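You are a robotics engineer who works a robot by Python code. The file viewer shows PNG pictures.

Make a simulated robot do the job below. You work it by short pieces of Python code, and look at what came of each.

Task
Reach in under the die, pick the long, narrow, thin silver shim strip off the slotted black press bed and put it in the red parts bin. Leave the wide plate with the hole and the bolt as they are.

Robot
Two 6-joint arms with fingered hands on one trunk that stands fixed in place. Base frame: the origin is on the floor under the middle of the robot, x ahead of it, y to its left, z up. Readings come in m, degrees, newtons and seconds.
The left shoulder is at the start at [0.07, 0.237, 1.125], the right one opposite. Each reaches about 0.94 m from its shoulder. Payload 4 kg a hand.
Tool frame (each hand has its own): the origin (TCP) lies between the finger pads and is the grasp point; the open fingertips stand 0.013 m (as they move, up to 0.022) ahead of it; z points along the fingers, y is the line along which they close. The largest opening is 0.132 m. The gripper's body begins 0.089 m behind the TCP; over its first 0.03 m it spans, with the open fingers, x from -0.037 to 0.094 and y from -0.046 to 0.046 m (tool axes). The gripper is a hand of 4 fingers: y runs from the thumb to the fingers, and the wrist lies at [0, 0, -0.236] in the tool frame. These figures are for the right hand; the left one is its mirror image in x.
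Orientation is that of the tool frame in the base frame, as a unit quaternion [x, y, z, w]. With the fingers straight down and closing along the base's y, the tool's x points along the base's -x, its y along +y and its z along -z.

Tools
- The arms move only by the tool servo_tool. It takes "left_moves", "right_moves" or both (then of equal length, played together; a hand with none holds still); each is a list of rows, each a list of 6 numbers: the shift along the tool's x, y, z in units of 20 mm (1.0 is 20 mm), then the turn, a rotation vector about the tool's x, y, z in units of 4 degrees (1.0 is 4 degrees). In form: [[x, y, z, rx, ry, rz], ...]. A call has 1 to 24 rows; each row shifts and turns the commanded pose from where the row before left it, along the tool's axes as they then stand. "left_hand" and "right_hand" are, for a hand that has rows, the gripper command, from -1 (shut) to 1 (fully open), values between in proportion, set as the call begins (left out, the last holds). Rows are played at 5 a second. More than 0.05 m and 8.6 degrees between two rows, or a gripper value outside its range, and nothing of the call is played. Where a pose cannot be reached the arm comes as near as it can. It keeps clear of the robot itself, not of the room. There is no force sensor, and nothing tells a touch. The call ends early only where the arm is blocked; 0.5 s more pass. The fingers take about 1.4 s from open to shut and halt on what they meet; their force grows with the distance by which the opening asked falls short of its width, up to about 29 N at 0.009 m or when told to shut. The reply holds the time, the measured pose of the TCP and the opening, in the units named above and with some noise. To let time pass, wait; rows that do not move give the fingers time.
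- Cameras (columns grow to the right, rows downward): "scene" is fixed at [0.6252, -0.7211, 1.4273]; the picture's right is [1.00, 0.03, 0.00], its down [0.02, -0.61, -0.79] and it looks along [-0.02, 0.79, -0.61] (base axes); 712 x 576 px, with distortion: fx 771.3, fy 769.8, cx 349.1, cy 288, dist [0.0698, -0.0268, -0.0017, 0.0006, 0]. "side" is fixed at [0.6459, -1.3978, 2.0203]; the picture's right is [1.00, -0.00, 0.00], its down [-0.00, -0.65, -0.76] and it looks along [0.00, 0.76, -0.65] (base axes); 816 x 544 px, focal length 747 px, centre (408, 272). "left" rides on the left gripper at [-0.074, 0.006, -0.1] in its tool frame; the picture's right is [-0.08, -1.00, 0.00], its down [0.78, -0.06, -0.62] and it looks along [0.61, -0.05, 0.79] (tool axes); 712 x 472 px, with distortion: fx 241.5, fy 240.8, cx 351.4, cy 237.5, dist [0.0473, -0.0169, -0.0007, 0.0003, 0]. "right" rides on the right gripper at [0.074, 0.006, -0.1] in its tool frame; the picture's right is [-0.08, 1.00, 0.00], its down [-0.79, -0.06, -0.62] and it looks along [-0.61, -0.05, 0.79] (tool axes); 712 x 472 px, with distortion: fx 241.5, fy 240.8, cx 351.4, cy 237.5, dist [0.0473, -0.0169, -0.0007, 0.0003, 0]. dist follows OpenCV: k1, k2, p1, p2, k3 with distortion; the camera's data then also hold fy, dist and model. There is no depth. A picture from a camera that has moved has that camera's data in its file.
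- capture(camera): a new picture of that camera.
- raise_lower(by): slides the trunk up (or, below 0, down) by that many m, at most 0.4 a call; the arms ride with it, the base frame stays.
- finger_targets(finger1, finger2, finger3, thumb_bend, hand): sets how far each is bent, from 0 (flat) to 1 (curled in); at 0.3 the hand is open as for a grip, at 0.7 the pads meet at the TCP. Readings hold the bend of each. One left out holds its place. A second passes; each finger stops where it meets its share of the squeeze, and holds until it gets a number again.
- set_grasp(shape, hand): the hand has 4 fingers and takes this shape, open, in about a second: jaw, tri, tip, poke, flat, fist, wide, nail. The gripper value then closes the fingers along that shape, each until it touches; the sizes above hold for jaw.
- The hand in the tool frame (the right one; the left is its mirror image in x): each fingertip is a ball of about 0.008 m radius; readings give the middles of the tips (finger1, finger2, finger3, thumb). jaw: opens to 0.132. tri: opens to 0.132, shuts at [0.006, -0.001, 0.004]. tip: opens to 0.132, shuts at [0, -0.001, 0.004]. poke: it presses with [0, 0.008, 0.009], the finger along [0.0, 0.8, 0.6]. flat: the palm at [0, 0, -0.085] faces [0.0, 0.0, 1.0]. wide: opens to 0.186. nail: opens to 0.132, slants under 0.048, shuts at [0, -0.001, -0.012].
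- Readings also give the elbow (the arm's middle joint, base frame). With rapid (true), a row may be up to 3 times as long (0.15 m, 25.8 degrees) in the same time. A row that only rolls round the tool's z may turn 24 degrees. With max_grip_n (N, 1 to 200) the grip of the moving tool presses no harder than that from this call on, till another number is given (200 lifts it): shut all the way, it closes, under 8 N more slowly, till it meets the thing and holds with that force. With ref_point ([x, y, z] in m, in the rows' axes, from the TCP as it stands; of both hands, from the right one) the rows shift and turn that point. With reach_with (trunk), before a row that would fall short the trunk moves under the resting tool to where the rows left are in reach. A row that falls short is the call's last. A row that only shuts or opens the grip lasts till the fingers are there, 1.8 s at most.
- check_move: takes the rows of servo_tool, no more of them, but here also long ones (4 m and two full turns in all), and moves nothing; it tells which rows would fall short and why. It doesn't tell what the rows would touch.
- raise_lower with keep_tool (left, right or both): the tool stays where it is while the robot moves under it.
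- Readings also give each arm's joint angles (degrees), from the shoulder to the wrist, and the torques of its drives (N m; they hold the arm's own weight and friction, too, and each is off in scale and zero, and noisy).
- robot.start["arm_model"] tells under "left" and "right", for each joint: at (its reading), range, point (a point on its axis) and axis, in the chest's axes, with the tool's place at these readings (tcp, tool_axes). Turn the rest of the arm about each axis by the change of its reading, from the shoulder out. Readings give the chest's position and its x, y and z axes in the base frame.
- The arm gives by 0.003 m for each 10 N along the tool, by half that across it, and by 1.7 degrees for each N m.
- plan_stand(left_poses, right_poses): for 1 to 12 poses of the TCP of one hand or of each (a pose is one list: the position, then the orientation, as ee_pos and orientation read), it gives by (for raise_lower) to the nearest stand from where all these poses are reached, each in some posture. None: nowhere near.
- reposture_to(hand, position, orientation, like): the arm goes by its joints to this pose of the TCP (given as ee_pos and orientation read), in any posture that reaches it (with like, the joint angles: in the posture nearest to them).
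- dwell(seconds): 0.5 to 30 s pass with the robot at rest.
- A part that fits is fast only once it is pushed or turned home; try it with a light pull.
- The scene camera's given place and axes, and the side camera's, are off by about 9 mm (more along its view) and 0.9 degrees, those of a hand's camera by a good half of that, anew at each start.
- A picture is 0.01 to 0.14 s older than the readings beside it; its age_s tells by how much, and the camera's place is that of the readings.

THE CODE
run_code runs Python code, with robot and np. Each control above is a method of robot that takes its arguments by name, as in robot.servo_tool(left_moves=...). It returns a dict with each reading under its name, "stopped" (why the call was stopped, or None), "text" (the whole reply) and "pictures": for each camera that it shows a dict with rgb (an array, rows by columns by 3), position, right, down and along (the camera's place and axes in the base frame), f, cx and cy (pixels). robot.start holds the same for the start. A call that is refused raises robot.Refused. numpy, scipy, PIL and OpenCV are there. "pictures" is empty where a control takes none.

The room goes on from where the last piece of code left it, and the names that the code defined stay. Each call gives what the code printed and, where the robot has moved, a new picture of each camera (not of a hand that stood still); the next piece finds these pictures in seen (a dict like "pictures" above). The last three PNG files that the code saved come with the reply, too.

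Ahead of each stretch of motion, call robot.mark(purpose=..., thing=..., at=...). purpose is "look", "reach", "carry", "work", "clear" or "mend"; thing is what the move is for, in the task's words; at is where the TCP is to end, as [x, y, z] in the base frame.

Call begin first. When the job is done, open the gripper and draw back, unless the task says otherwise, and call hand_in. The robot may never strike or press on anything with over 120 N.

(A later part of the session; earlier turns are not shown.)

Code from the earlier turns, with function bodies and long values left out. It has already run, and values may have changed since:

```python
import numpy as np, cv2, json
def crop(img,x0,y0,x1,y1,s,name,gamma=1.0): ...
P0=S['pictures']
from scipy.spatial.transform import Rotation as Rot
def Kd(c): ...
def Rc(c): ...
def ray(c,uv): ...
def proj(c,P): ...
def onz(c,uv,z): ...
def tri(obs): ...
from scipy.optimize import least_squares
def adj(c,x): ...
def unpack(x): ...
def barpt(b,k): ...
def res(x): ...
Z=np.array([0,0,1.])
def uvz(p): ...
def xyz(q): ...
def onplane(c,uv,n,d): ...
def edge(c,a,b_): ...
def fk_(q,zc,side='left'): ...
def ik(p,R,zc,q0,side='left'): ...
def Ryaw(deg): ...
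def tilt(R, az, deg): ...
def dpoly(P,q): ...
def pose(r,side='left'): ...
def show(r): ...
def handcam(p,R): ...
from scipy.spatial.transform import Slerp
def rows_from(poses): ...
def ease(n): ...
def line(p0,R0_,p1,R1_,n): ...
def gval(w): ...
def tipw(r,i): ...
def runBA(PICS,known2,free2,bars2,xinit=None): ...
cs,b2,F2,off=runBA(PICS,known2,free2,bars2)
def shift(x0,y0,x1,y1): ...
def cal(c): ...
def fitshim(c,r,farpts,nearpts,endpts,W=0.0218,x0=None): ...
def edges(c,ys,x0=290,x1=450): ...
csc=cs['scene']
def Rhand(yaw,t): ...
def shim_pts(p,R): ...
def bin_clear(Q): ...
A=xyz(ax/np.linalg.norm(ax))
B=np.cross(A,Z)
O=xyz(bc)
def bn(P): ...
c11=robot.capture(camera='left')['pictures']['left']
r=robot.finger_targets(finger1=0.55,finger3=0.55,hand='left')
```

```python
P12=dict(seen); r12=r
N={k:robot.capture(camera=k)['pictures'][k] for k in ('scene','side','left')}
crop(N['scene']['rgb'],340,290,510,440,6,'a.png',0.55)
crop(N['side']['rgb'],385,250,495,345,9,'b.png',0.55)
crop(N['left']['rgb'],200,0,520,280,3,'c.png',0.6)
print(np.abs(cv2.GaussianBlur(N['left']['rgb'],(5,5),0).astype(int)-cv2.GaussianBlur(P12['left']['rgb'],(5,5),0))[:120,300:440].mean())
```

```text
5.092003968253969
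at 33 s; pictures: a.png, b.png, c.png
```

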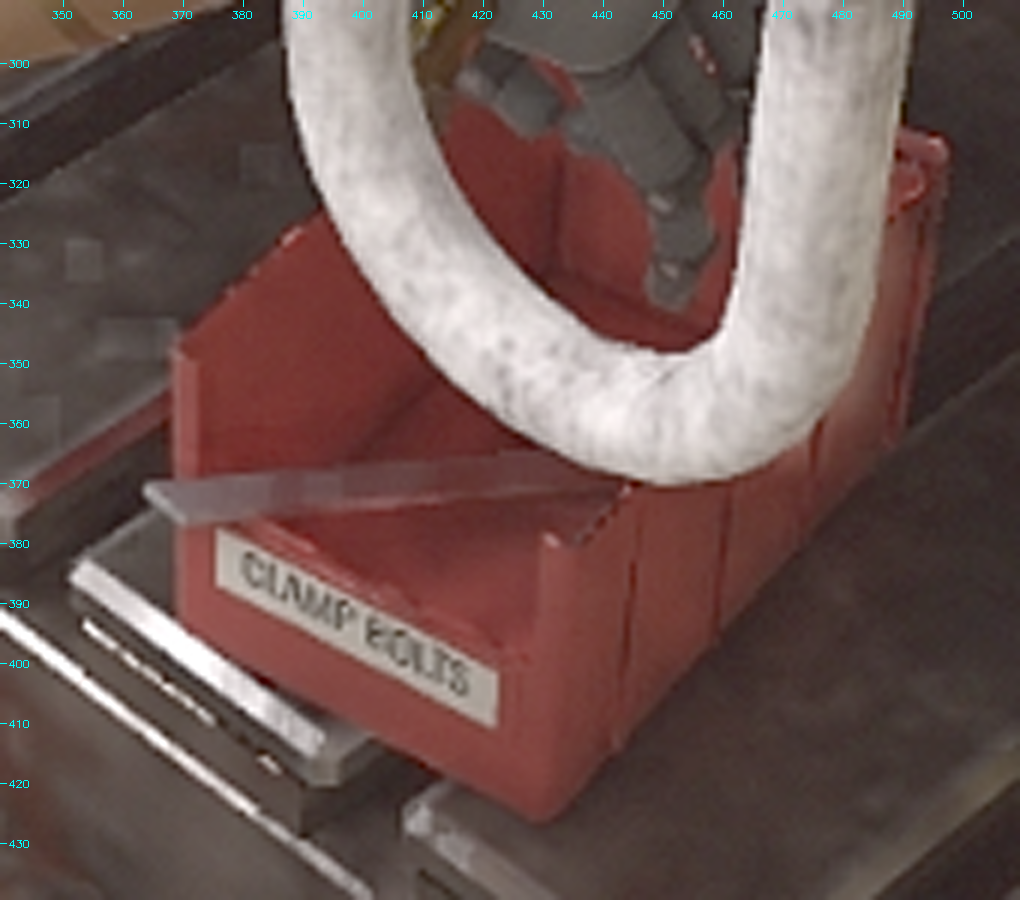

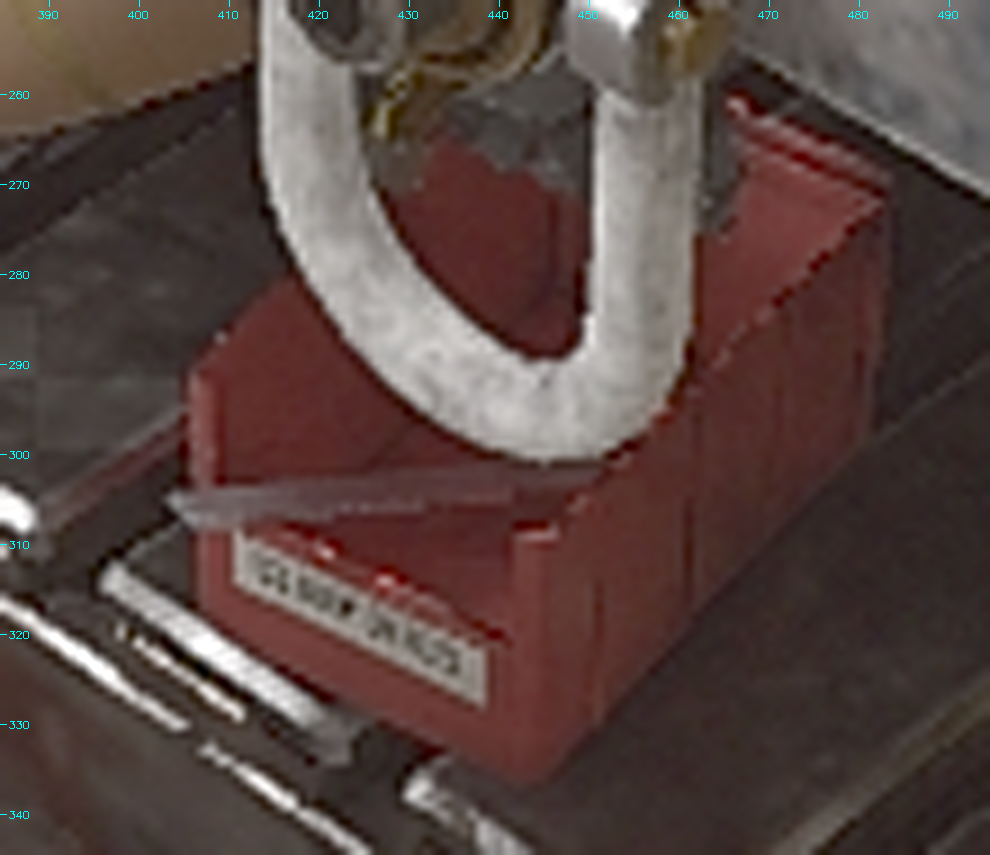

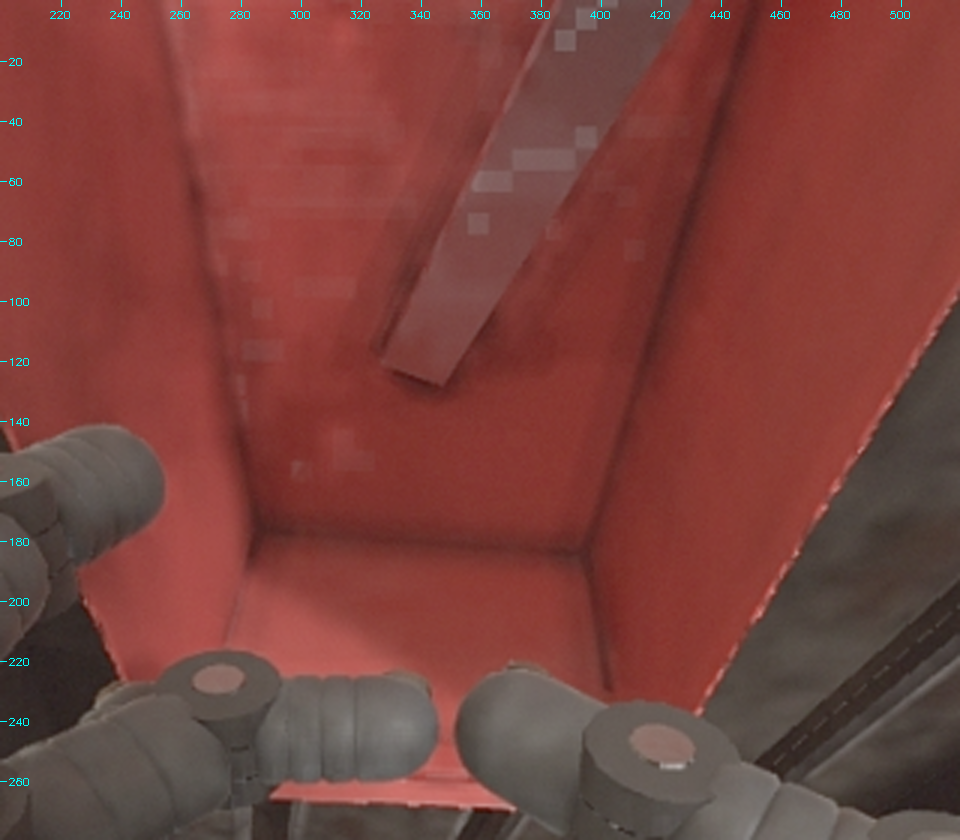

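```python
rr=robot.capture(camera='left'); print(rr['text'])
kN=cal(N['left']); csd=cs['side']
print('again diff',np.abs(cv2.GaussianBlur(N['left']['rgb'],(5,5),0).astype(int)-cv2.GaussianBlur(rr['pictures']['left']['rgb'],(5,5),0))[:140,300:440].mean())
def unbn(q): return O*np.array([1,1,0])+A*q[0]+B*q[1]+Z*q[2]
def shimcorners(x):
    a,b_,z,yaw,pit=x; d=np.array([np.cos(yaw)*np.cos(pit),np.sin(yaw)*np.cos(pit),-np.sin(pit)]); w=np.array([-np.sin(yaw),np.cos(yaw),0])
    f=np.array([a,b_,z]); return f,d,w
def sp(x,s,t):
    f,d,w=shimcorners(x); return unbn(f-d*s+w*t*0.0109)
def linedist(c,x,t,uv):
    p1,p2=proj(c,[sp(x,0.0,t),sp(x,0.1,t)]) if c is kN else proj(c,[sp(x,0.05,t),sp(x,0.2,t)]); d=(p2-p1)/np.linalg.norm(p2-p1); e=np.array(uv)-p1; return d[0]*e[1]-d[1]*e[0]
def f(x):
    o=[*(proj(kN,sp(x,0,1))[0]-(328,121.5)),*(proj(kN,sp(x,0,-1))[0]-(348,128)),linedist(kN,x,1,(386,3)),linedist(kN,x,-1,(430,2)),
       *(proj(csc,sp(x,0.202,-1))[0]-(363.5,370.3)),*(proj(csc,sp(x,0.202,1))[0]-(370.5,376)),linedist(csc,x,-1,(425,365)),linedist(csc,x,1,(425,371.5)),
       *(proj(csd,sp(x,0.202,-1))[0]-(403.3,304.5)),*(proj(csd,sp(x,0.202,1))[0]-(406.5,307.8)),(x[2]-0.356)/0.002]
    return np.array(o)
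s=least_squares(f,[0.04,0,0.357,0.25,0.4],x_scale=[.01,.01,.01,.1,.1]); xs=s.x
print(xs[:3],np.degrees(xs[3:]),s.fun.round(1))
for ss in (0,0.1,0.15,0.17,0.202): print(ss,bn(sp(xs,ss,0)),uvz(sp(xs,ss,0)))
print('bin now',[bn(onz(csc,uv,0.476)) for uv in [(369.5,348),(432.5,379),(497,314)]],[bn(onz(kN,uv,0.354)) for uv in [(285,177),(395,184)]],bn(onz(csc,(430.5,426),0.35)))
print('front wall',[bn(onplane(csc,uv,A,O@A-0.113)) for uv in [(392,380.5),(410,388.5),(428,398)]])
```

```text
taken
again diff 4.542602040816327
[0.0399 0.0044 0.3533] [20.8832 21.2364] [ 0.1 -1.3  0.1  1.6  0.5  0.1 -0.  -0.6 -0.8  0.5 -1.1 -0.6 -0.3 -0.5  0.3  0.2 -1.3]
0 [0.0399 0.0044 0.3533] [0.2471 0.8598 0.3533]
0.1 [-0.0472 -0.0288  0.3896] [0.2282 0.7685 0.3896]
0.15 [-0.0907 -0.0454  0.4077] [0.2188 0.7228 0.4077]
0.17 [-0.1081 -0.0521  0.4149] [0.215  0.7046 0.4149]
0.202 [-0.136  -0.0627  0.4265] [0.209  0.6754 0.4265]
bin now [array([-0.1207, -0.0679,  0.476 ]), array([-0.1198,  0.0694,  0.476 ]), array([0.1105, 0.0716, 0.476 ])] [array([0.1116, 0.067 , 0.354 ]), array([ 0.1097, -0.07  ,  0.354 ])] [-0.1134  0.07    0.35  ]
front wall [array([-0.113 , -0.0202,  0.4145]), array([-0.113 ,  0.0203,  0.4177]), array([-0.113 ,  0.0597,  0.4171])]
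at 33 s; pictures: none, as the robot has not moved
```

```python
N2={k:robot.capture(camera=k)['pictures'][k] for k in ('scene','side','left')}
a=np.hstack([P12['left']['rgb'][:280,150:450],N['left']['rgb'][:280,150:450],rr['pictures']['left']['rgb'][:280,150:450],N2['left']['rgb'][:280,150:450]])
crop(a,0,0,1200,280,1.4,'a.png',0.6)
crop(N2['scene']['rgb'],340,290,510,440,6,'b.png',0.55)
crop(N2['left']['rgb'],0,0,712,472,2,'c.png',0.6)
```

```text
at 33 s; pictures: a.png, b.png, c.png
```

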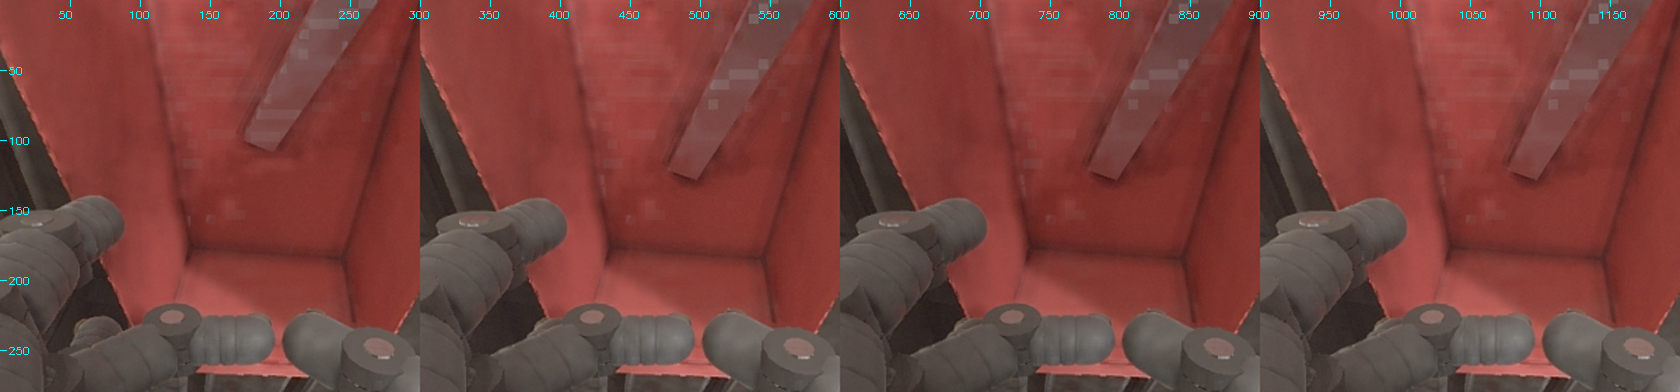

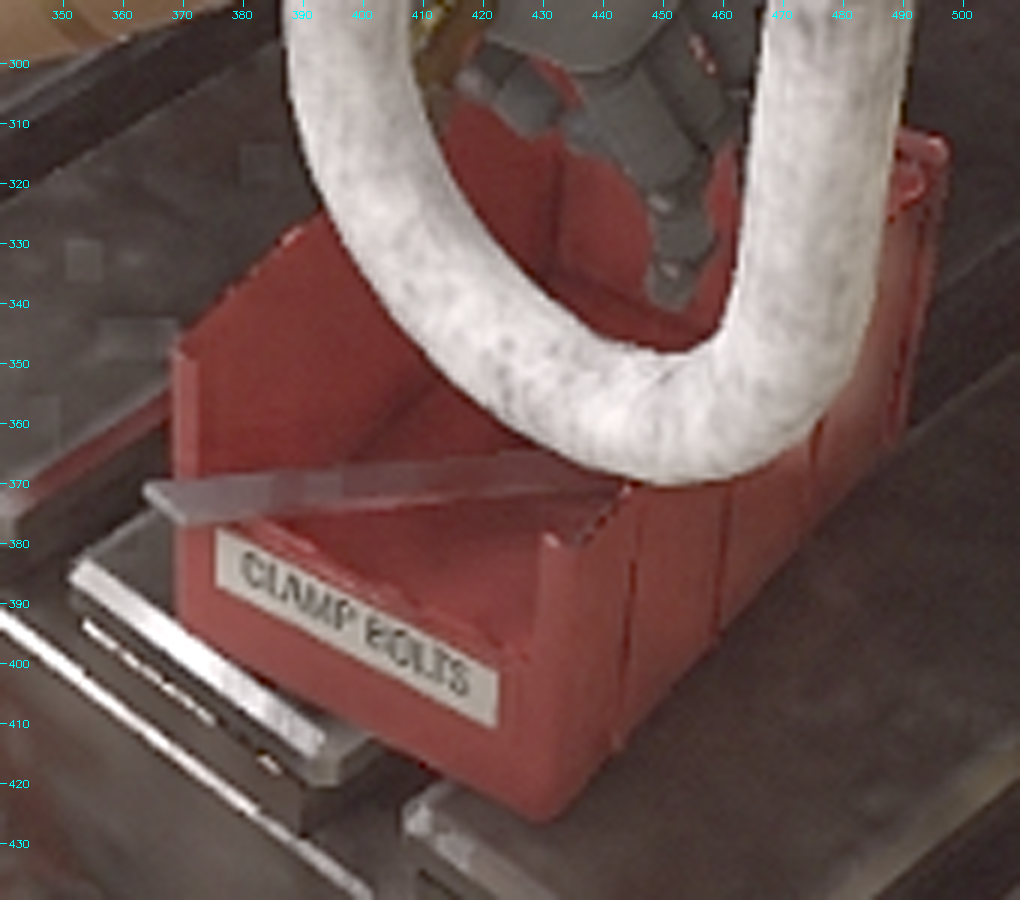

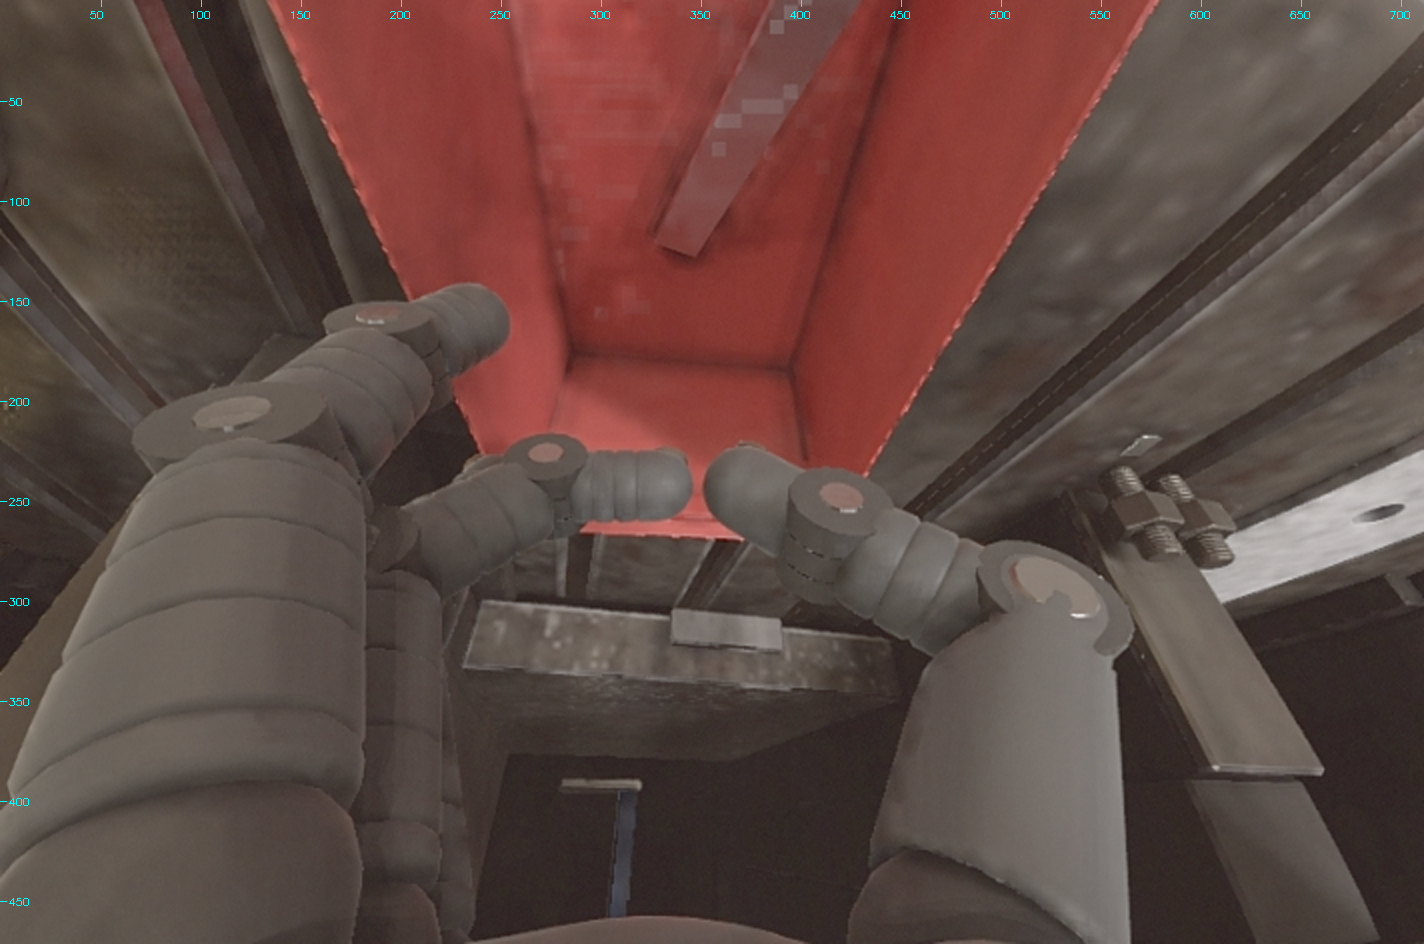

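```python
azA=np.degrees(np.arctan2(A[1],A[0]))
def Rpush(t,dy=0): return tilt(Ryaw(azA-90+dy),azA+dy,t)
f3=np.array([0.0232,0.0735,0.005])
jaw=np.array([[-0.0235,0.0737,0.005],[0,0.074,0.005],[0.0232,0.0735,0.005],[0,-0.0763,0.004]])
def tcp_for(tipb,R): return unbn(tipb)-R@f3
for t in (15,25,35,45):
  for dy in (0,-15):
    Rp=Rpush(t,dy)
    for nm,tb in (('look',(-0.17,-0.066,0.465)),('pre',(-0.158,-0.066,0.43)),('end',(-0.09,-0.044,0.426))):
        pp=tcp_for(tb,Rp); q,e=ik(pp,Rp,0.734,[30,10,0,90,0,-90,30])
        k=cal(handcam(pp,Rp))
        print(t,dy,nm,q.round(0),round(e,4),'elbow',fk_(q,0.734)[2][3].round(2),proj(k,[sp(xs,0.202,0),unbn((-0.113,-0.03,0.415)),unbn((-0.113,0.0,0.415))]).round(0).tolist() if nm=='look' else '')
```

```text
15 0 look [  27.  -16.    0.  108.  -37. -115.   37.] 0.032 elbow [0.25 0.14 0.44] [[193.0, 194.0], [157.0, 132.0], [134.0, 73.0]]
15 0 pre [  27.  -11.    0.  104.  -28. -115.   42.] 0.02 elbow [0.26 0.17 0.43] 
15 0 end [  37.   -0.    0.   88.  -14. -115.   47.] 0.0033 elbow [0.31 0.23 0.47] 
15 -15 look [  23.  -15.    0.  114.  -33. -115.   23.] 0.0337 elbow [0.24 0.14 0.43] [[198.0, 206.0], [157.0, 155.0], [126.0, 104.0]]
15 -15 pre [  23.   -8.    0.  110.  -22. -115.   28.] 0.0214 elbow [0.24 0.18 0.42] 
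15 -15 end [  32.    3.    0.   96.   -8. -115.   34.] 0.0055 elbow [0.29 0.25 0.45] 
25 0 look [  27.  -17.    0.  107.  -40. -114.   36.] 0.0 elbow [0.25 0.13 0.44] [[209.0, 193.0], [182.0, 131.0], [163.0, 75.0]]
25 0 pre [  25.  -14.    0.  104.  -36. -110.   40.] 0.0 elbow [0.24 0.15 0.43] 
25 0 end [  32.   -5.    0.   92.  -26. -107.   45.] 0.0 elbow [0.29 0.21 0.45] 
25 -15 look [  23.  -14.    0.  115.  -32. -114.   23.] 0.0 elbow [0.23 0.15 0.42] [[213.0, 204.0], [183.0, 153.0], [157.0, 104.0]]
25 -15 pre [  20.  -11.    0.  112.  -28. -110.   26.] 0.0 elbow [0.22 0.17 0.41] 
25 -15 end [  27.   -1.    0.  100.  -17. -107.   31.] 0.0 elbow [0.26 0.23 0.43] 
35 0 look [  21.  -22.    0.  108.  -51. -100.   35.] 0.0 elbow [0.22 0.1  0.44] [[224.0, 192.0], [205.0, 131.0], [190.0, 76.0]]
35 0 pre [ 19. -19.   0. 105. -47. -97.  39.] 0.0 elbow [0.21 0.12 0.42] 
35 0 end [ 27.  -9.   0.  93. -37. -97.  44.] 0.0 elbow [0.26 0.18 0.43] 
35 -15 look [ 16. -19.   0. 118. -41. -99.  21.] 0.0 elbow [0.19 0.12 0.42] [[227.0, 204.0], [206.0, 152.0], [186.0, 104.0]]
35 -15 pre [ 13. -16.   0. 114. -36. -95.  25.] 0.0 elbow [0.18 0.14 0.41] 
35 -15 end [ 21.  -4.   0. 103. -26. -95.  31.] 0.0 elbow [0.23 0.21 0.41] 
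45 0 look [ 17. -23.   0. 107. -56. -90.  38.] 0.012 elbow [0.2  0.1  0.43] [[237.0, 193.0], [227.0, 132.0], [215.0, 78.0]]
45 0 pre [ 14. -22.   0. 104. -56. -84.  42.] 0.0 elbow [0.18 0.1  0.42] 
45 0 end [ 23. -12.   0.  93. -47. -86.  46.] 0.0 elbow [0.24 0.16 0.42] 
45 -15 look [  9. -23.   0. 118. -46. -83.  22.] 0.0024 elbow [0.15 0.1  0.41] [[240.0, 205.0], [228.0, 152.0], [212.0, 105.0]]
45 -15 pre [  7. -19.   0. 114. -43. -80.  26.] 0.0 elbow [0.14 0.12 0.4 ] 
45 -15 end [ 16.  -7.   0. 104. -34. -82.  32.] 0.0 elbow [0.2  0.19 0.4 ]
at 33 s; pictures: none, as the robot has not moved
```

```python
p,R=pose(r)
for zc in (0.82,0.86,0.9):
  print('now',zc,ik(p,R,zc,r['left_joint angles']))
  for t in (16,22):
    Rp=Rpush(t,-12)
    for nm,tb in (('look',(-0.17,-0.066,0.465)),('pre',(-0.158,-0.066,0.43)),('end',(-0.09,-0.044,0.426)),('back',(-0.2,-0.066,0.48))):
        pp=tcp_for(tb,Rp); q,e=ik(pp,Rp,zc,[30,10,0,90,0,-90,30])
        print(zc,t,nm,q.round(0),round(e,4),'elbow',fk_(q,zc)[2][3].round(2),'wrist uvz',uvz(fk_(q,zc)[2][5]).round(2))
```

```text
now 0.82 (array([ 58.0697,  10.8041,   0.    ,  50.5962,  -5.6491, -97.9076, -45.5562]), np.float64(8.32092307560747e-11))
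0.82 16 look [  21.   -8.    0.  106.  -21. -113.   34.] 0.0 elbow [0.22 0.19 0.5 ] wrist uvz [0.23 0.5  0.68]
0.82 16 pre [  19.   -6.    0.  102.  -17. -108.   36.] 0.0 elbow [0.21 0.2  0.49] wrist uvz [0.23 0.52 0.64]
0.82 16 end [  27.    1.    0.   89.  -10. -104.   38.] 0.0 elbow [0.26 0.25 0.52] wrist uvz [0.24 0.59 0.64]
0.82 16 back [  19.  -14.    0.  110.  -28. -115.   31.] 0.0003 elbow [0.21 0.15 0.5 ] wrist uvz [0.23 0.47 0.69]
0.82 22 look [  17.  -11.    0.  108.  -27. -106.   32.] 0.0 elbow [0.2  0.17 0.49] wrist uvz [0.23 0.48 0.66]
0.82 22 pre [  15.   -9.    0.  104.  -24. -101.   35.] 0.0 elbow [0.19 0.18 0.49] wrist uvz [0.22 0.49 0.63]
0.82 22 end [ 24.  -1.   0.  91. -15. -98.  38.] 0.0 elbow [0.24 0.23 0.51] wrist uvz [0.24 0.56 0.62]
0.82 22 back [  15.  -18.    0.  112.  -34. -107.   28.] 0.0 elbow [0.19 0.13 0.5 ] wrist uvz [0.23 0.45 0.68]
now 0.86 (array([ 56.0329,  10.5895,   0.    ,  47.7138,  -5.477 , -93.088 , -44.6544]), np.float64(8.624950835888036e-15))
0.86 16 look [  17.   -8.    0.  103.  -19. -108.   36.] 0.0 elbow [0.21 0.19 0.53] wrist uvz [0.23 0.5  0.68]
0.86 16 pre [  16.   -5.    0.   98.  -16. -102.   38.] 0.0 elbow [0.2  0.2  0.53] wrist uvz [0.23 0.52 0.64]
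0.86 16 end [ 25.   1.   0.  85.  -9. -98.  39.] 0.0 elbow [0.25 0.25 0.55] wrist uvz [0.24 0.59 0.64]
0.86 16 back [  16.  -13.    0.  107.  -25. -109.   33.] 0.0 elbow [0.2  0.15 0.53] wrist uvz [0.23 0.47 0.69]
0.86 22 look [  14.  -11.    0.  105.  -26. -101.   34.] 0.0 elbow [0.19 0.17 0.53] wrist uvz [0.23 0.48 0.66]
0.86 22 pre [ 13.  -8.   0. 100. -23. -96.  37.] 0.0 elbow [0.18 0.19 0.52] wrist uvz [0.22 0.49 0.63]
0.86 22 end [ 22.  -1.   0.  87. -15. -92.  39.] 0.0 elbow [0.23 0.23 0.54] wrist uvz [0.24 0.56 0.62]
0.86 22 back [  12.  -17.    0.  109.  -32. -102.   31.] 0.0 elbow [0.17 0.13 0.53] wrist uvz [0.23 0.45 0.68]
now 0.9 (array([ 54.8349,  10.2974,   0.    ,  43.2906,  -5.5277, -87.547 , -43.7597]), np.float64(4.1896252808388924e-11))
0.9 16 look [  15.   -7.    0.   99.  -18. -102.   38.] 0.0 elbow [0.19 0.19 0.57] wrist uvz [0.23 0.5  0.68]
0.9 16 pre [ 15.  -5.   0.  94. -16. -96.  40.] 0.0 elbow [0.19 0.21 0.56] wrist uvz [0.23 0.52 0.64]
0.9 16 end [ 24.   1.   0.  80.  -9. -92.  40.] 0.0 elbow [0.24 0.24 0.58] wrist uvz [0.24 0.59 0.64]
0.9 16 back [  13.  -12.    0.  104.  -24. -104.   35.] 0.0 elbow [0.18 0.16 0.57] wrist uvz [0.23 0.47 0.69]
0.9 22 look [ 12. -10.   0. 100. -25. -95.  37.] 0.0 elbow [0.17 0.18 0.56] wrist uvz [0.23 0.48 0.66]
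0.9 22 pre [ 12.  -7.   0.  95. -22. -90.  39.] 0.0 elbow [0.17 0.19 0.56] wrist uvz [0.22 0.49 0.63]
0.9 22 end [ 21.  -1.   0.  82. -15. -86.  41.] 0.0 elbow [0.23 0.23 0.58] wrist uvz [0.24 0.56 0.62]
0.9 22 back [ 10. -15.   0. 105. -30. -96.  34.] 0.0 elbow [0.16 0.14 0.57] wrist uvz [0.23 0.45 0.68]
at 33 s; pictures: none, as the robot has not moved
```

```python
BC={'TFL':uvz(unbn((-0.121,-0.071,0.476))),'TBL':uvz(unbn((0.113,-0.071,0.476))),'TBR':uvz(unbn((0.113,0.071,0.476))),'TFR':uvz(unbn((-0.121,0.071,0.476)))}
Rp=Rpush(16,-10)
handpts=np.vstack([jaw,jaw*[1,0.8,0]+[0,0,-0.045]])
def mkpath(p,R,pe,Re,n=18):
    sl=Slerp([0,1],Rot.from_matrix([R,Re])); path=[(p,R)]
    for t in np.linspace(0,1,n+1)[1:]:
        s=0.3*t+0.7*(3*t**2-2*t**3); tz=np.clip((t-0.55)/0.45,0,1); sz=3*tz**2-2*tz**3
        pp=p+(pe-p)*s; pp[2]=p[2]+(pe[2]-p[2])*sz+0.012*np.sin(np.pi*min(t/0.8,1))
        path.append((pp,sl(min(s,1)).as_matrix()))
    return path
lookb=(-0.172,-0.062,0.472)
path=mkpath(p,R,tcp_for(lookb,Rp),Rp)
q=np.array(r['left_joint angles'])
for pp,RR in path:
    q,e=ik(pp,RR,0.874,q); print(bn(pp).round(3),q.round(0),round(e,4),round(bin_clear([pp+RR@h for h in handpts])-0.01,3))
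im=(255*(P0['left']['rgb']/255.)**0.5).astype(np.uint8).copy(); k=cal(handcam(*path[-1]))
for P in [sp(xs,s_,t_) for s_ in (0.202,0.17,0.13) for t_ in (-1,1)]+[unbn((-0.113,b_,0.415)) for b_ in (-0.03,0,0.03)]:
    x_,y_=proj(k,P)[0]; cv2.circle(im,(int(x_),int(y_)),2,(0,255,0),1)
crop(im,60,20,360,320,3,'a.png')
```

```text
[-0.003 -0.001  0.515] [ 56.  10.   0.  46.  -5. -91. -44.] 0.0 0.019
[-0.009 -0.003  0.518] [ 54.  10.   0.  49.  -5. -93. -42.] 0.0 0.023
[-0.017 -0.004  0.52 ] [ 53.  10.   0.  53.  -5. -95. -39.] 0.0 0.026
[-0.028 -0.006  0.523] [ 51.  10.   0.  57.  -5. -97. -36.] 0.0 0.03
[-0.041 -0.009  0.525] [ 49.   9.   0.  61.  -5. -99. -31.] 0.0 0.033
[-0.056 -0.012  0.526] [  46.    9.    0.   66.   -5. -102.  -26.] 0.0 0.033
[-0.072 -0.016  0.527] [  44.    8.    0.   70.   -6. -104.  -20.] 0.0 0.032
[-0.089 -0.019  0.527] [  42.    7.    0.   75.   -6. -106.  -14.] 0.0 0.031
[-0.107 -0.023  0.527] [  39.    6.    0.   79.   -7. -108.   -8.] 0.0 0.037
[-0.125 -0.027  0.526] [  37.    4.    0.   83.   -8. -110.   -1.] 0.0 0.052
[-0.143 -0.03   0.525] [  35.    3.    0.   87.   -9. -111.    5.] 0.0 0.056
[-0.161 -0.034  0.521] [  32.    1.    0.   91.  -11. -112.   10.] 0.0 0.058
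[-0.178 -0.038  0.512] [  30.   -0.    0.   93.  -12. -112.   16.] 0.0 0.059
[-0.194 -0.041  0.5  ] [  27.   -2.    0.   96.  -14. -111.   21.] 0.0 0.049
[-0.209 -0.044  0.486] [  24.   -4.    0.   97.  -16. -110.   26.] 0.0 0.035
[-0.222 -0.047  0.475] [  22.   -5.    0.   99.  -17. -109.   30.] 0.0 0.029
[-0.233 -0.049  0.466] [  20.   -7.    0.  100.  -19. -108.   34.] 0.0 0.031
[-0.241 -0.051  0.459] [  19.   -8.    0.  100.  -20. -107.   36.] 0.0 0.037
[-0.247 -0.052  0.457] [  18.   -9.    0.  101.  -21. -106.   38.] 0.0 0.042
at 33 s; pictures: a.png
```

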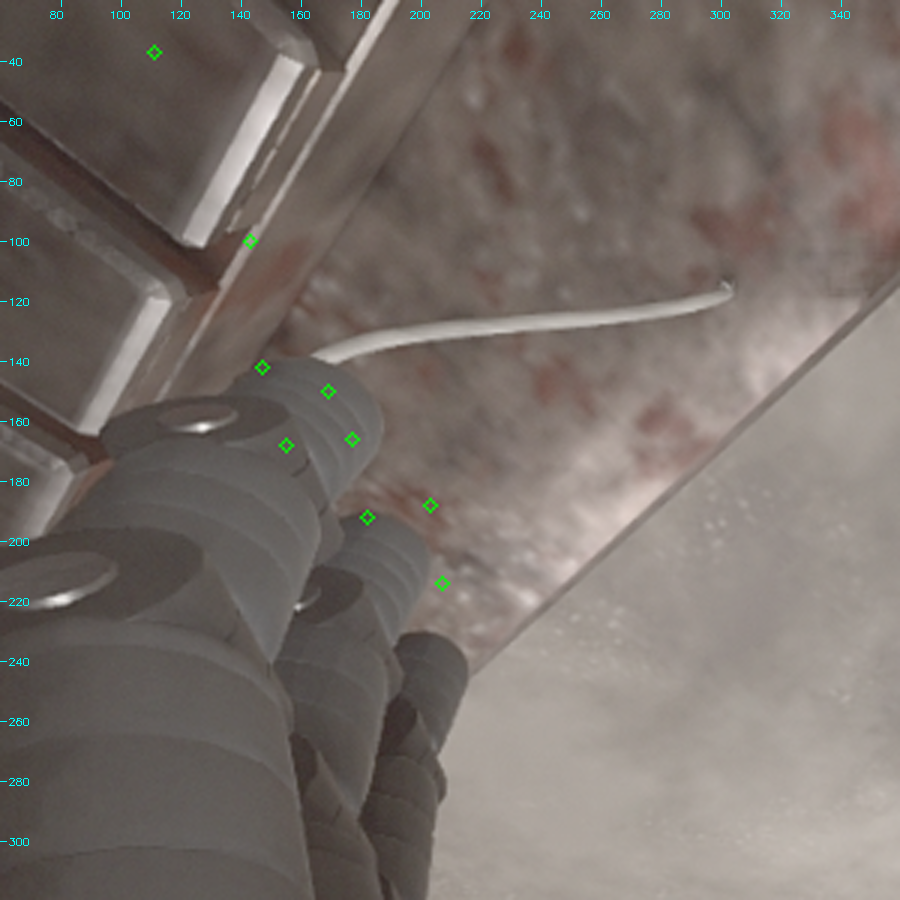

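```python
lookb=(-0.162,-0.064,0.47)
robot.mark(purpose='mend',thing='shim strip sticking out of the red parts bin',at=tcp_for((-0.09,-0.044,0.426),Rp).tolist())
r=robot.set_grasp(shape='jaw',hand='left'); show(r)
r=robot.raise_lower(by=0.14,keep_tool='left'); show(r)
p,R=pose(r)
path=mkpath(p,R,tcp_for(lookb,Rp),Rp,17); rows=rows_from(path); print(np.abs(rows).max(0))
cl=min(bin_clear([pp+RR@h for h in handpts])-0.01 for pp,RR in path); print(cl)
txt=robot.check_move(left_moves=rows)['text']; print(txt)
assert 'every row is in reach' in txt and cl>0.014
r=robot.servo_tool(left_moves=rows,left_hand=1); show(r)
```

```text
stopped None t 34.2 pos [0.7526 0.4015 0.5152] uvz [0.2483 0.8161 0.5152] width 0.1318 bend [0.31, 0.31, 0.3, 0.31]
axes [[0.56, 0.782, 0.274], [0.813, -0.582, 0.0], [0.16, 0.222, -0.962]] q [64.6, 10.8, 0.0, 52.8, -6.9, -106.4, -47.5] chest [0.0011, -0.0005, 0.7341]
tips [[-0.0236, 0.0727, 0.0053], [-0.0003, 0.0721, 0.0061], [0.0231, 0.0735, 0.0048], [0.0004, -0.0725, 0.0052]] tau [25.86, 2.52, -0.05, 7.2, 0.05, 0.27, -0.19]
stopped None t 37.1 pos [0.7525 0.4005 0.5148] uvz [0.2489 0.8153 0.5148] width 0.1319 bend [0.3, 0.3, 0.3, 0.3]
axes [[0.56, 0.782, 0.275], [0.813, -0.582, -0.001], [0.159, 0.224, -0.962]] q [55.5, 10.4, 0.0, 46.7, -5.7, -91.7, -44.3] chest [0.0004, 0.0004, 0.8712]
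tips [[-0.0226, 0.0738, 0.0052], [-0.0001, 0.0745, 0.0049], [0.0224, 0.0738, 0.005], [0.0, -0.0759, 0.0029]] tau [25.79, 3.33, -0.37, 7.82, 0.04, 0.2, -0.27]
[0.6885 0.9085 0.4675 0.045  0.0428 1.5902]
0.018504678507328766
every row is in reach
left fingertips at the last pose, as now bent (base frame): [[0.642, 0.277, 0.469], [0.626, 0.293, 0.469], [0.61, 0.31, 0.469], [0.522, 0.192, 0.429]]
stopped None t 41.0 pos [0.5738 0.2429 0.4535] uvz [0.234  0.5775 0.4535] width 0.1319 bend [0.3, 0.3, 0.3, 0.3]
axes [[-0.698, 0.717, 0.001], [0.688, 0.669, 0.281], [0.201, 0.197, -0.96]] q [18.4, -7.0, 0.0, 100.5, -19.1, -106.3, 38.3] chest [0.0004, 0.0004, 0.8712]
tips [[-0.0226, 0.0738, 0.0052], [-0.0001, 0.0745, 0.0049], [0.0224, 0.0738, 0.005], [0.0, -0.0759, 0.0029]] tau [15.59, -1.04, -0.27, 6.86, 0.07, 0.43, -0.22]
at 41 s; pictures: scene, right, left, side
```

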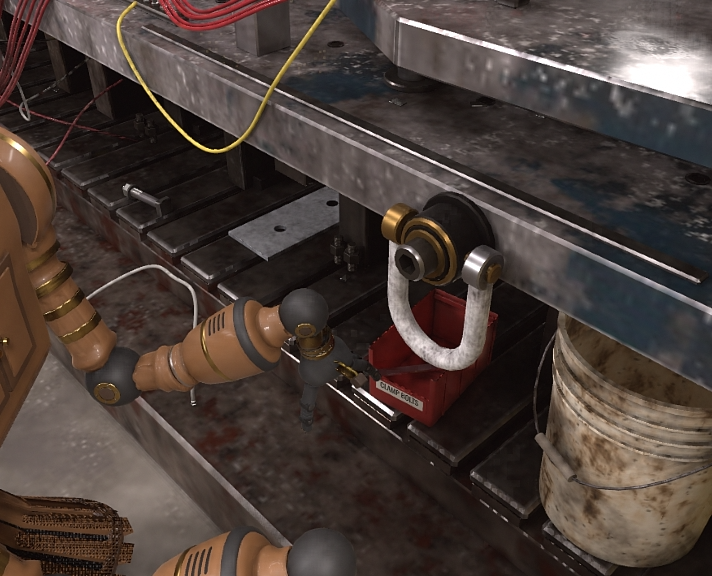

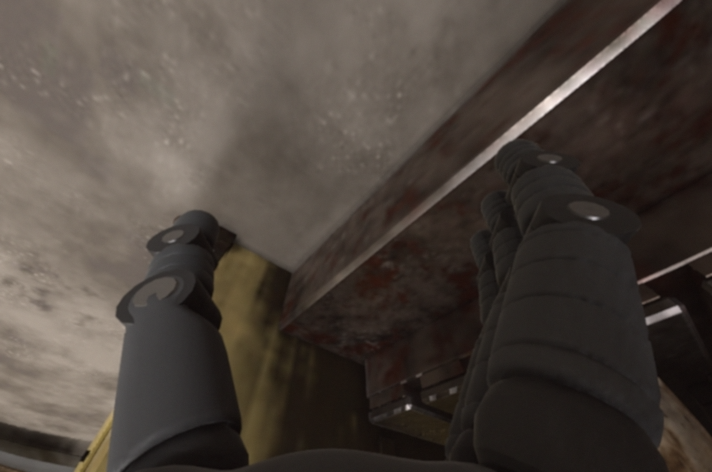

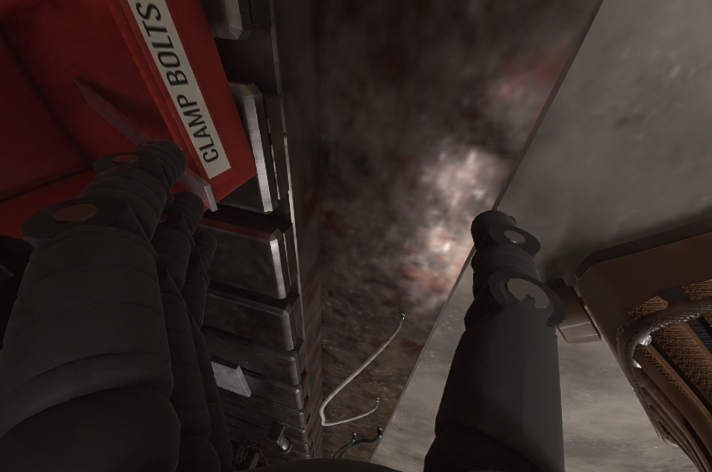

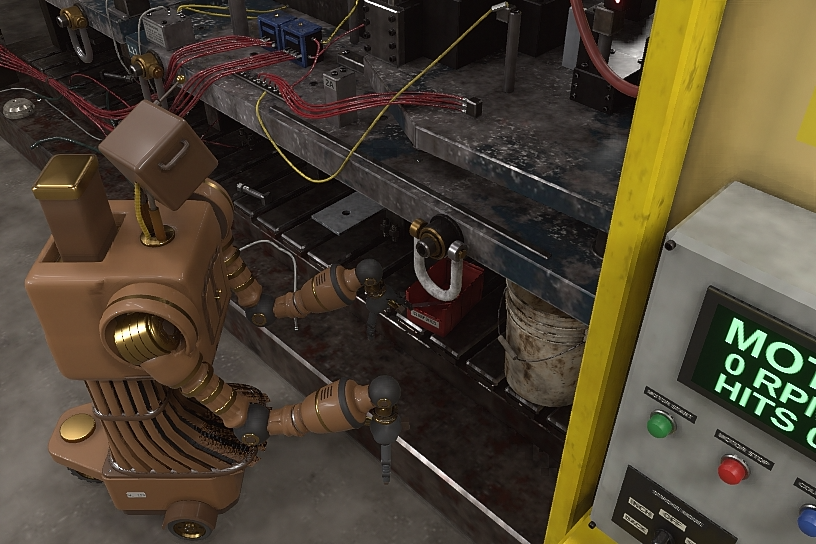

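```python
P13=dict(seen); r13=r; c13=P13['left']; k13=cal(c13)
im=c13['rgb'].copy()
crop(im,50,0,300,250,5,'a.png',0.5)
print('pred shim',proj(k13,[sp(xs,s_,t_) for s_ in (0.202,0.0) for t_ in (-1,1)]))
print('pred wall',proj(k13,[unbn((-0.113,b_,0.415)) for b_ in (-0.03,0,0.02)]),'bottom corner',proj(k13,unbn((-0.114,-0.07,0.35))))
crop(im,160,130,260,230,10,'b.png',0.5)
crop(N2['scene']['rgb'],355,355,445,430,12,'c.png',0.55)
print([bn(tipw(r,i)) for i in range(4)])
```

```text
pred shim [[217.4464 215.6015]
 [214.3715 189.7527]
 [ 91.8602 105.2035]
 [ 82.4142  79.8221]]
pred wall [[179.1387 149.5359]
 [153.3107  97.6227]
 [132.7341  55.6078]] bottom corner [[255.9429 172.41  ]]
[array([-0.1694, -0.0189,  0.4693]), array([-0.1649, -0.0409,  0.4698]), array([-0.1616, -0.0632,  0.4695]), array([-0.3076, -0.0662,  0.4294])]
at 41 s; pictures: a.png, b.png, c.png
```

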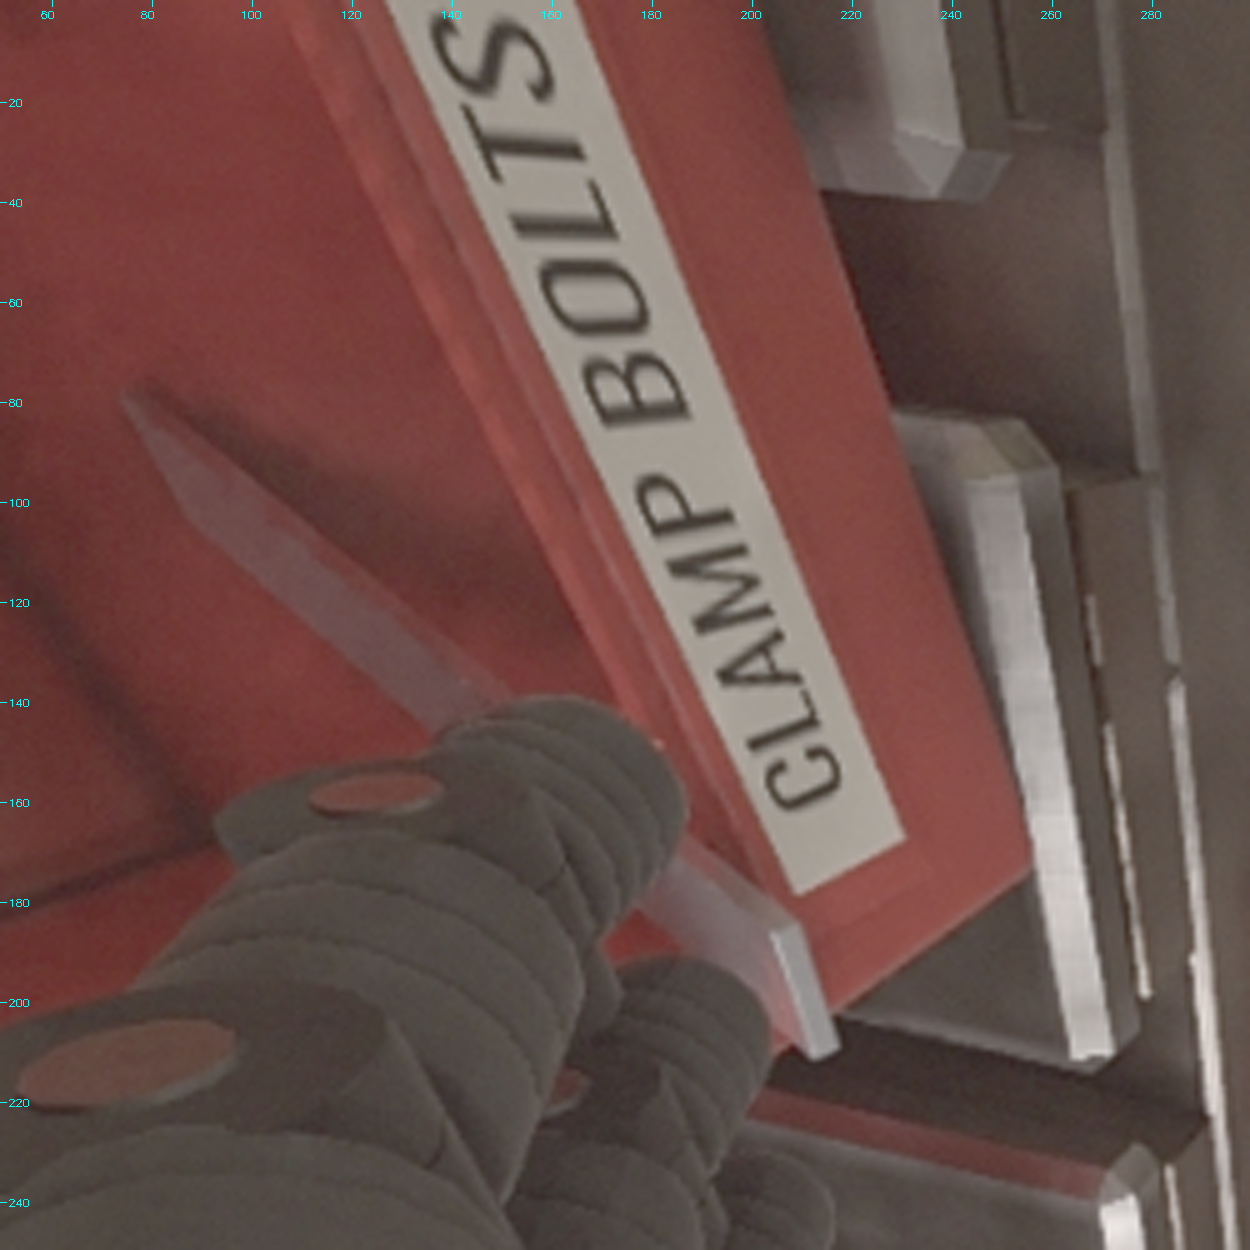

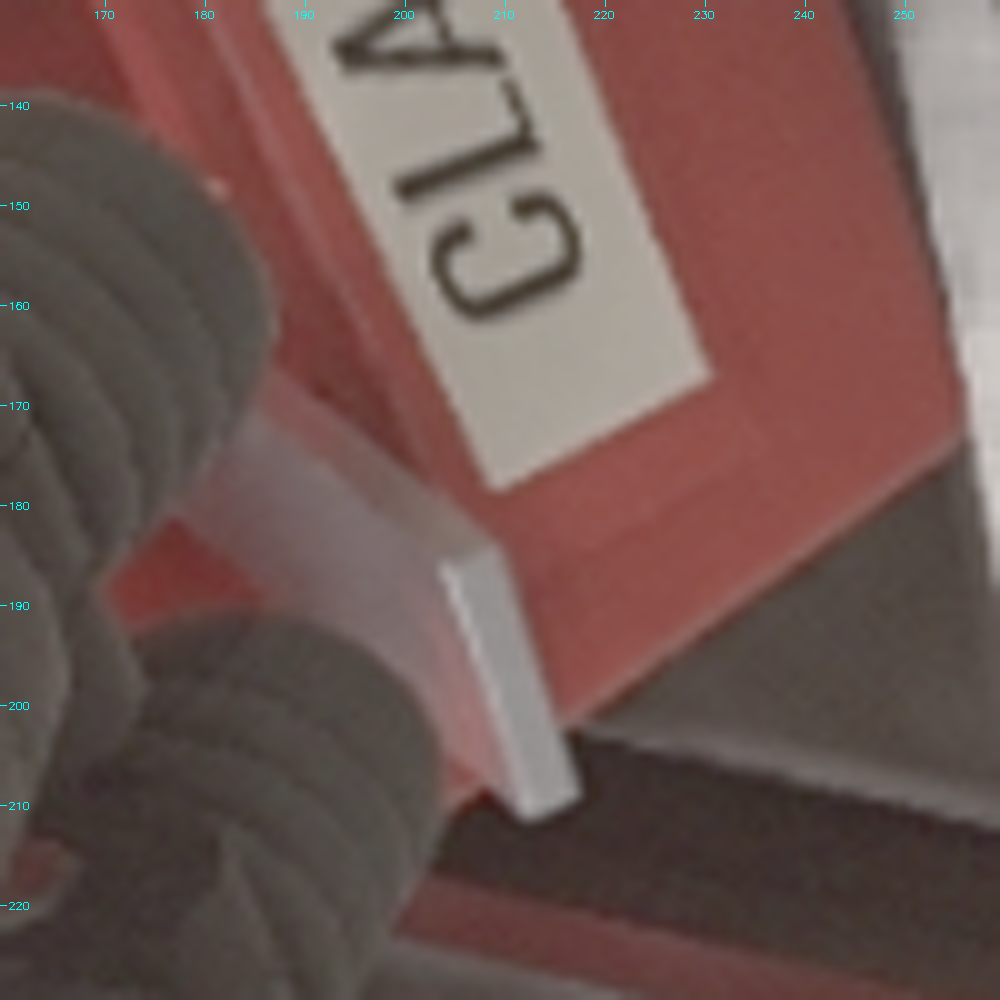

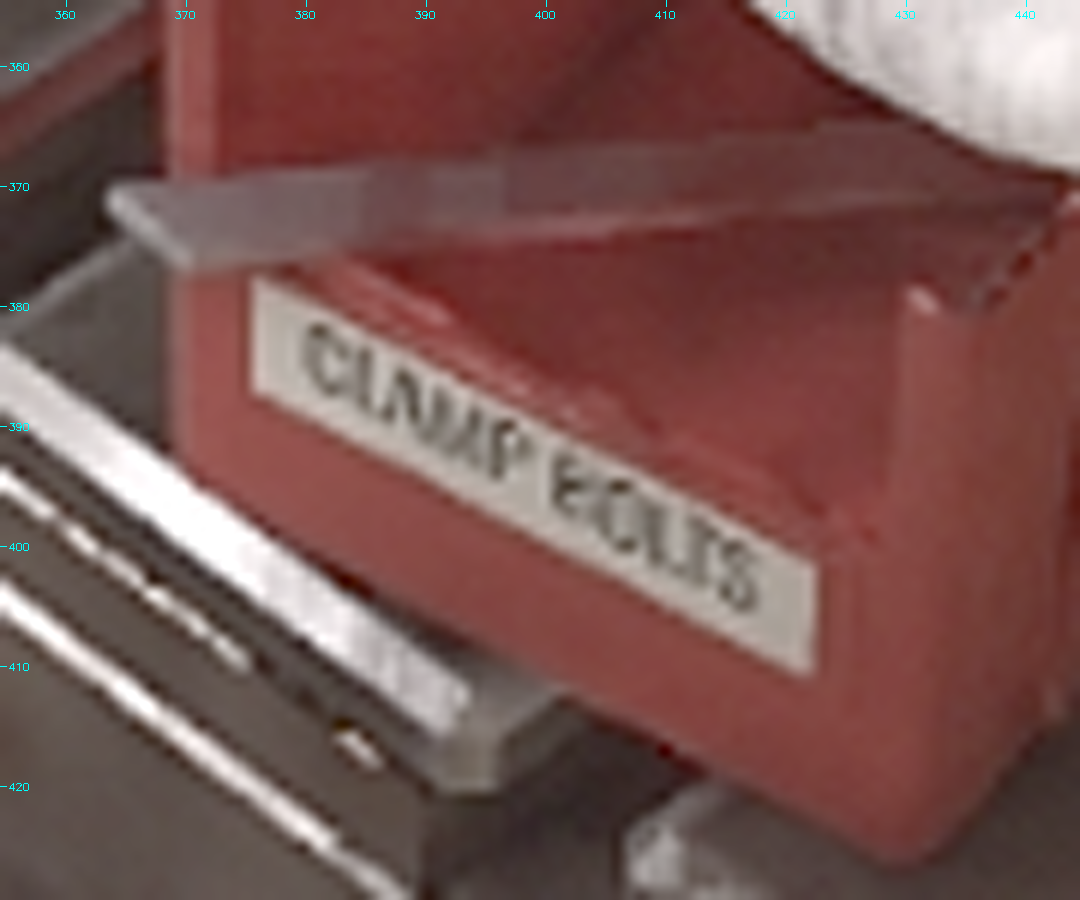

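```python
T={}
for n_,a_,b_ in [('endTR',(203.7,186),(370.7,375)),('endTL',(212,211.7),(364,370)),('endBR',(209.3,183.7),(370,377)),('labTL',(209.3,178.7),(375.5,377.2)),('labBL',(230.7,167),(375.5,387))]:
    P,e=tri([(k13,a_),(csc,b_)]); T[n_]=P; print(n_,bn(P),e)
for n_,a_,b_ in [('farR',(74,79),(328,121.5)),('farL',(87.5,103),(348,128))]:
    P,e=tri([(k13,a_),(kN,b_)]); T[n_]=P; print(n_,bn(P),e)
print('len',np.linalg.norm(T['farR']-T['endTR']))
print('bottom edge',[bn(onz(k13,uv,0.35)) for uv in [(203,3),(227.5,80),(256,172)]])
for aa in (-0.118,-0.115,-0.112):
    print(aa,'top outer',[bn(onplane(k13,uv,A,O@A+aa))[1:] for uv in [(124,20),(152,80),(178,135)]],'top inner',[bn(onplane(k13,uv,A,O@A+aa+0.004))[1:] for uv in [(115,20),(143,80),(170.5,135)]])
```

```text
endTR [-0.1475 -0.0446  0.4399] [array([-0.5,  1.3]), array([0.2, 0.4])]
endTL [-0.1418 -0.0638  0.4375] [array([0.1, 1.3]), array([0.3, 0.3])]
endBR [-0.1522 -0.0429  0.4396] [array([-0.5,  1. ]), array([0.1, 0.3])]
labTL [-0.1211 -0.0523  0.4101] [array([-0.2,  0.4]), array([0. , 0.2])]
labBL [-0.1212 -0.0518  0.3855] [array([ 0.4, -0.2]), array([ 0. , -0.2])]
farR [0.033  0.0149 0.3613] [array([0.6, 0.9]), array([-0.8, -0. ])]
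farL [ 0.0392 -0.0044  0.3585] [array([0.8, 1.2]), array([-1.1, -0.1])]
len 0.20564458170737426
bottom edge [array([-0.1168,  0.0481,  0.35  ]), array([-0.1163,  0.0046,  0.35  ]), array([-0.1142, -0.0696,  0.35  ])]
-0.118 top outer [array([0.0343, 0.4146]), array([0.0084, 0.4147]), array([-0.0209,  0.415 ])] top inner [array([0.0347, 0.4162]), array([0.0088, 0.4168]), array([-0.0205,  0.4167])]
-0.115 top outer [array([0.0348, 0.4121]), array([0.0085, 0.4122]), array([-0.0215,  0.4125])] top inner [array([0.0352, 0.4138]), array([0.0089, 0.4144]), array([-0.021 ,  0.4143])]
-0.112 top outer [array([0.0354, 0.4096]), array([0.0085, 0.4096]), array([-0.022,  0.41 ])] top inner [array([0.0357, 0.4114]), array([0.0089, 0.4119]), array([-0.0215,  0.4119])]
at 41 s; pictures: none, as the robot has not moved
```

```python
def f(x,L=0.2022,wsc=0.4):
    o=[*(proj(kN,sp(x,0,1))[0]-(328,121.5)),*(proj(kN,sp(x,0,-1))[0]-(348,128)),linedist(kN,x,1,(386,3)),linedist(kN,x,-1,(430,2)),
       *(proj(k13,sp(x,0,1))[0]-(74,79)),*(proj(k13,sp(x,0,-1))[0]-(87.5,103)),*(proj(k13,sp(x,L,1))[0]-(203.7,186)),*(proj(k13,sp(x,L,-1))[0]-(212,211.7)),
       *(wsc*(proj(csc,sp(x,L,-1))[0]-(364,370))),*(wsc*(proj(csc,sp(x,L,1))[0]-(370.7,375)))]
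    return np.array(o)
for L in (0.200,0.2022,0.204):
    s=least_squares(lambda x:f(x,L),xs,x_scale=[.01,.01,.01,.1,.1]); x=s.x
    print(L,x[:3],np.degrees(x[3:]),'cost',round(s.cost,1),s.fun.round(1)); print('   end',bn(sp(x,L,0)),bn(sp(x,L,1)),bn(sp(x,L,-1)))
    ss=(x[0]+0.117)/(np.cos(x[3])*np.cos(x[4])); print('   top over wall',bn(sp(x,ss,0)))
    if L==0.2022: xs2=x
n_=np.cross(sp(xs2,0,1)-sp(xs2,0,-1),Z); n_/=np.linalg.norm(n_)
d_=sp(xs2,0.2022,0)-sp(xs2,0,0); d_/=np.linalg.norm(d_); P=onplane(k13,(209.3,183.7),d_,d_@sp(xs2,0.2022,0)); print('lower corner',bn(P),np.linalg.norm(P-sp(xs2,0.2022,1)))
```

```text
0.2 [0.0406 0.0054 0.3567] [20.3072 21.4328] cost 25.5 [-1.1  1.2 -0.9  3.8  2.2  1.3  3.1 -0.  -0.4  1.7  2.1  0.7 -2.   1.8  0.6 -0.5  0.5  0.2]
   end [-0.134  -0.0592  0.4298] [-0.1378 -0.049   0.4298] [-0.1303 -0.0694  0.4298]
   top over wall [-0.117  -0.0529  0.4226]
0.2022 [0.0415 0.0054 0.3558] [20.0343 21.695 ] cost 30.2 [-1.1  1.8 -1.   4.3  2.5  1.6  3.3 -0.1 -0.1  1.6  2.1  0.8 -1.9  2.2  0.5 -0.5  0.4  0.2]
   end [-0.135  -0.059   0.4306] [-0.1387 -0.0487  0.4306] [-0.1312 -0.0692  0.4306]
   top over wall [-0.117  -0.0524  0.423 ]
0.204 [0.0424 0.0054 0.3551] [19.8149 21.9039] cost 34.7 [-1.1  2.2 -1.   4.6  2.7  1.9  3.5 -0.1  0.1  1.5  2.   0.9 -1.8  2.5  0.5 -0.5  0.4  0.2]
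   end [-0.1357 -0.0587  0.4312] [-0.1394 -0.0485  0.4312] [-0.132  -0.069   0.4312]
   top over wall [-0.117  -0.052   0.4233]
lower corner [-0.1401 -0.0475  0.4283] 0.00292122497652963
at 41 s; pictures: none, as the robot has not moved
```

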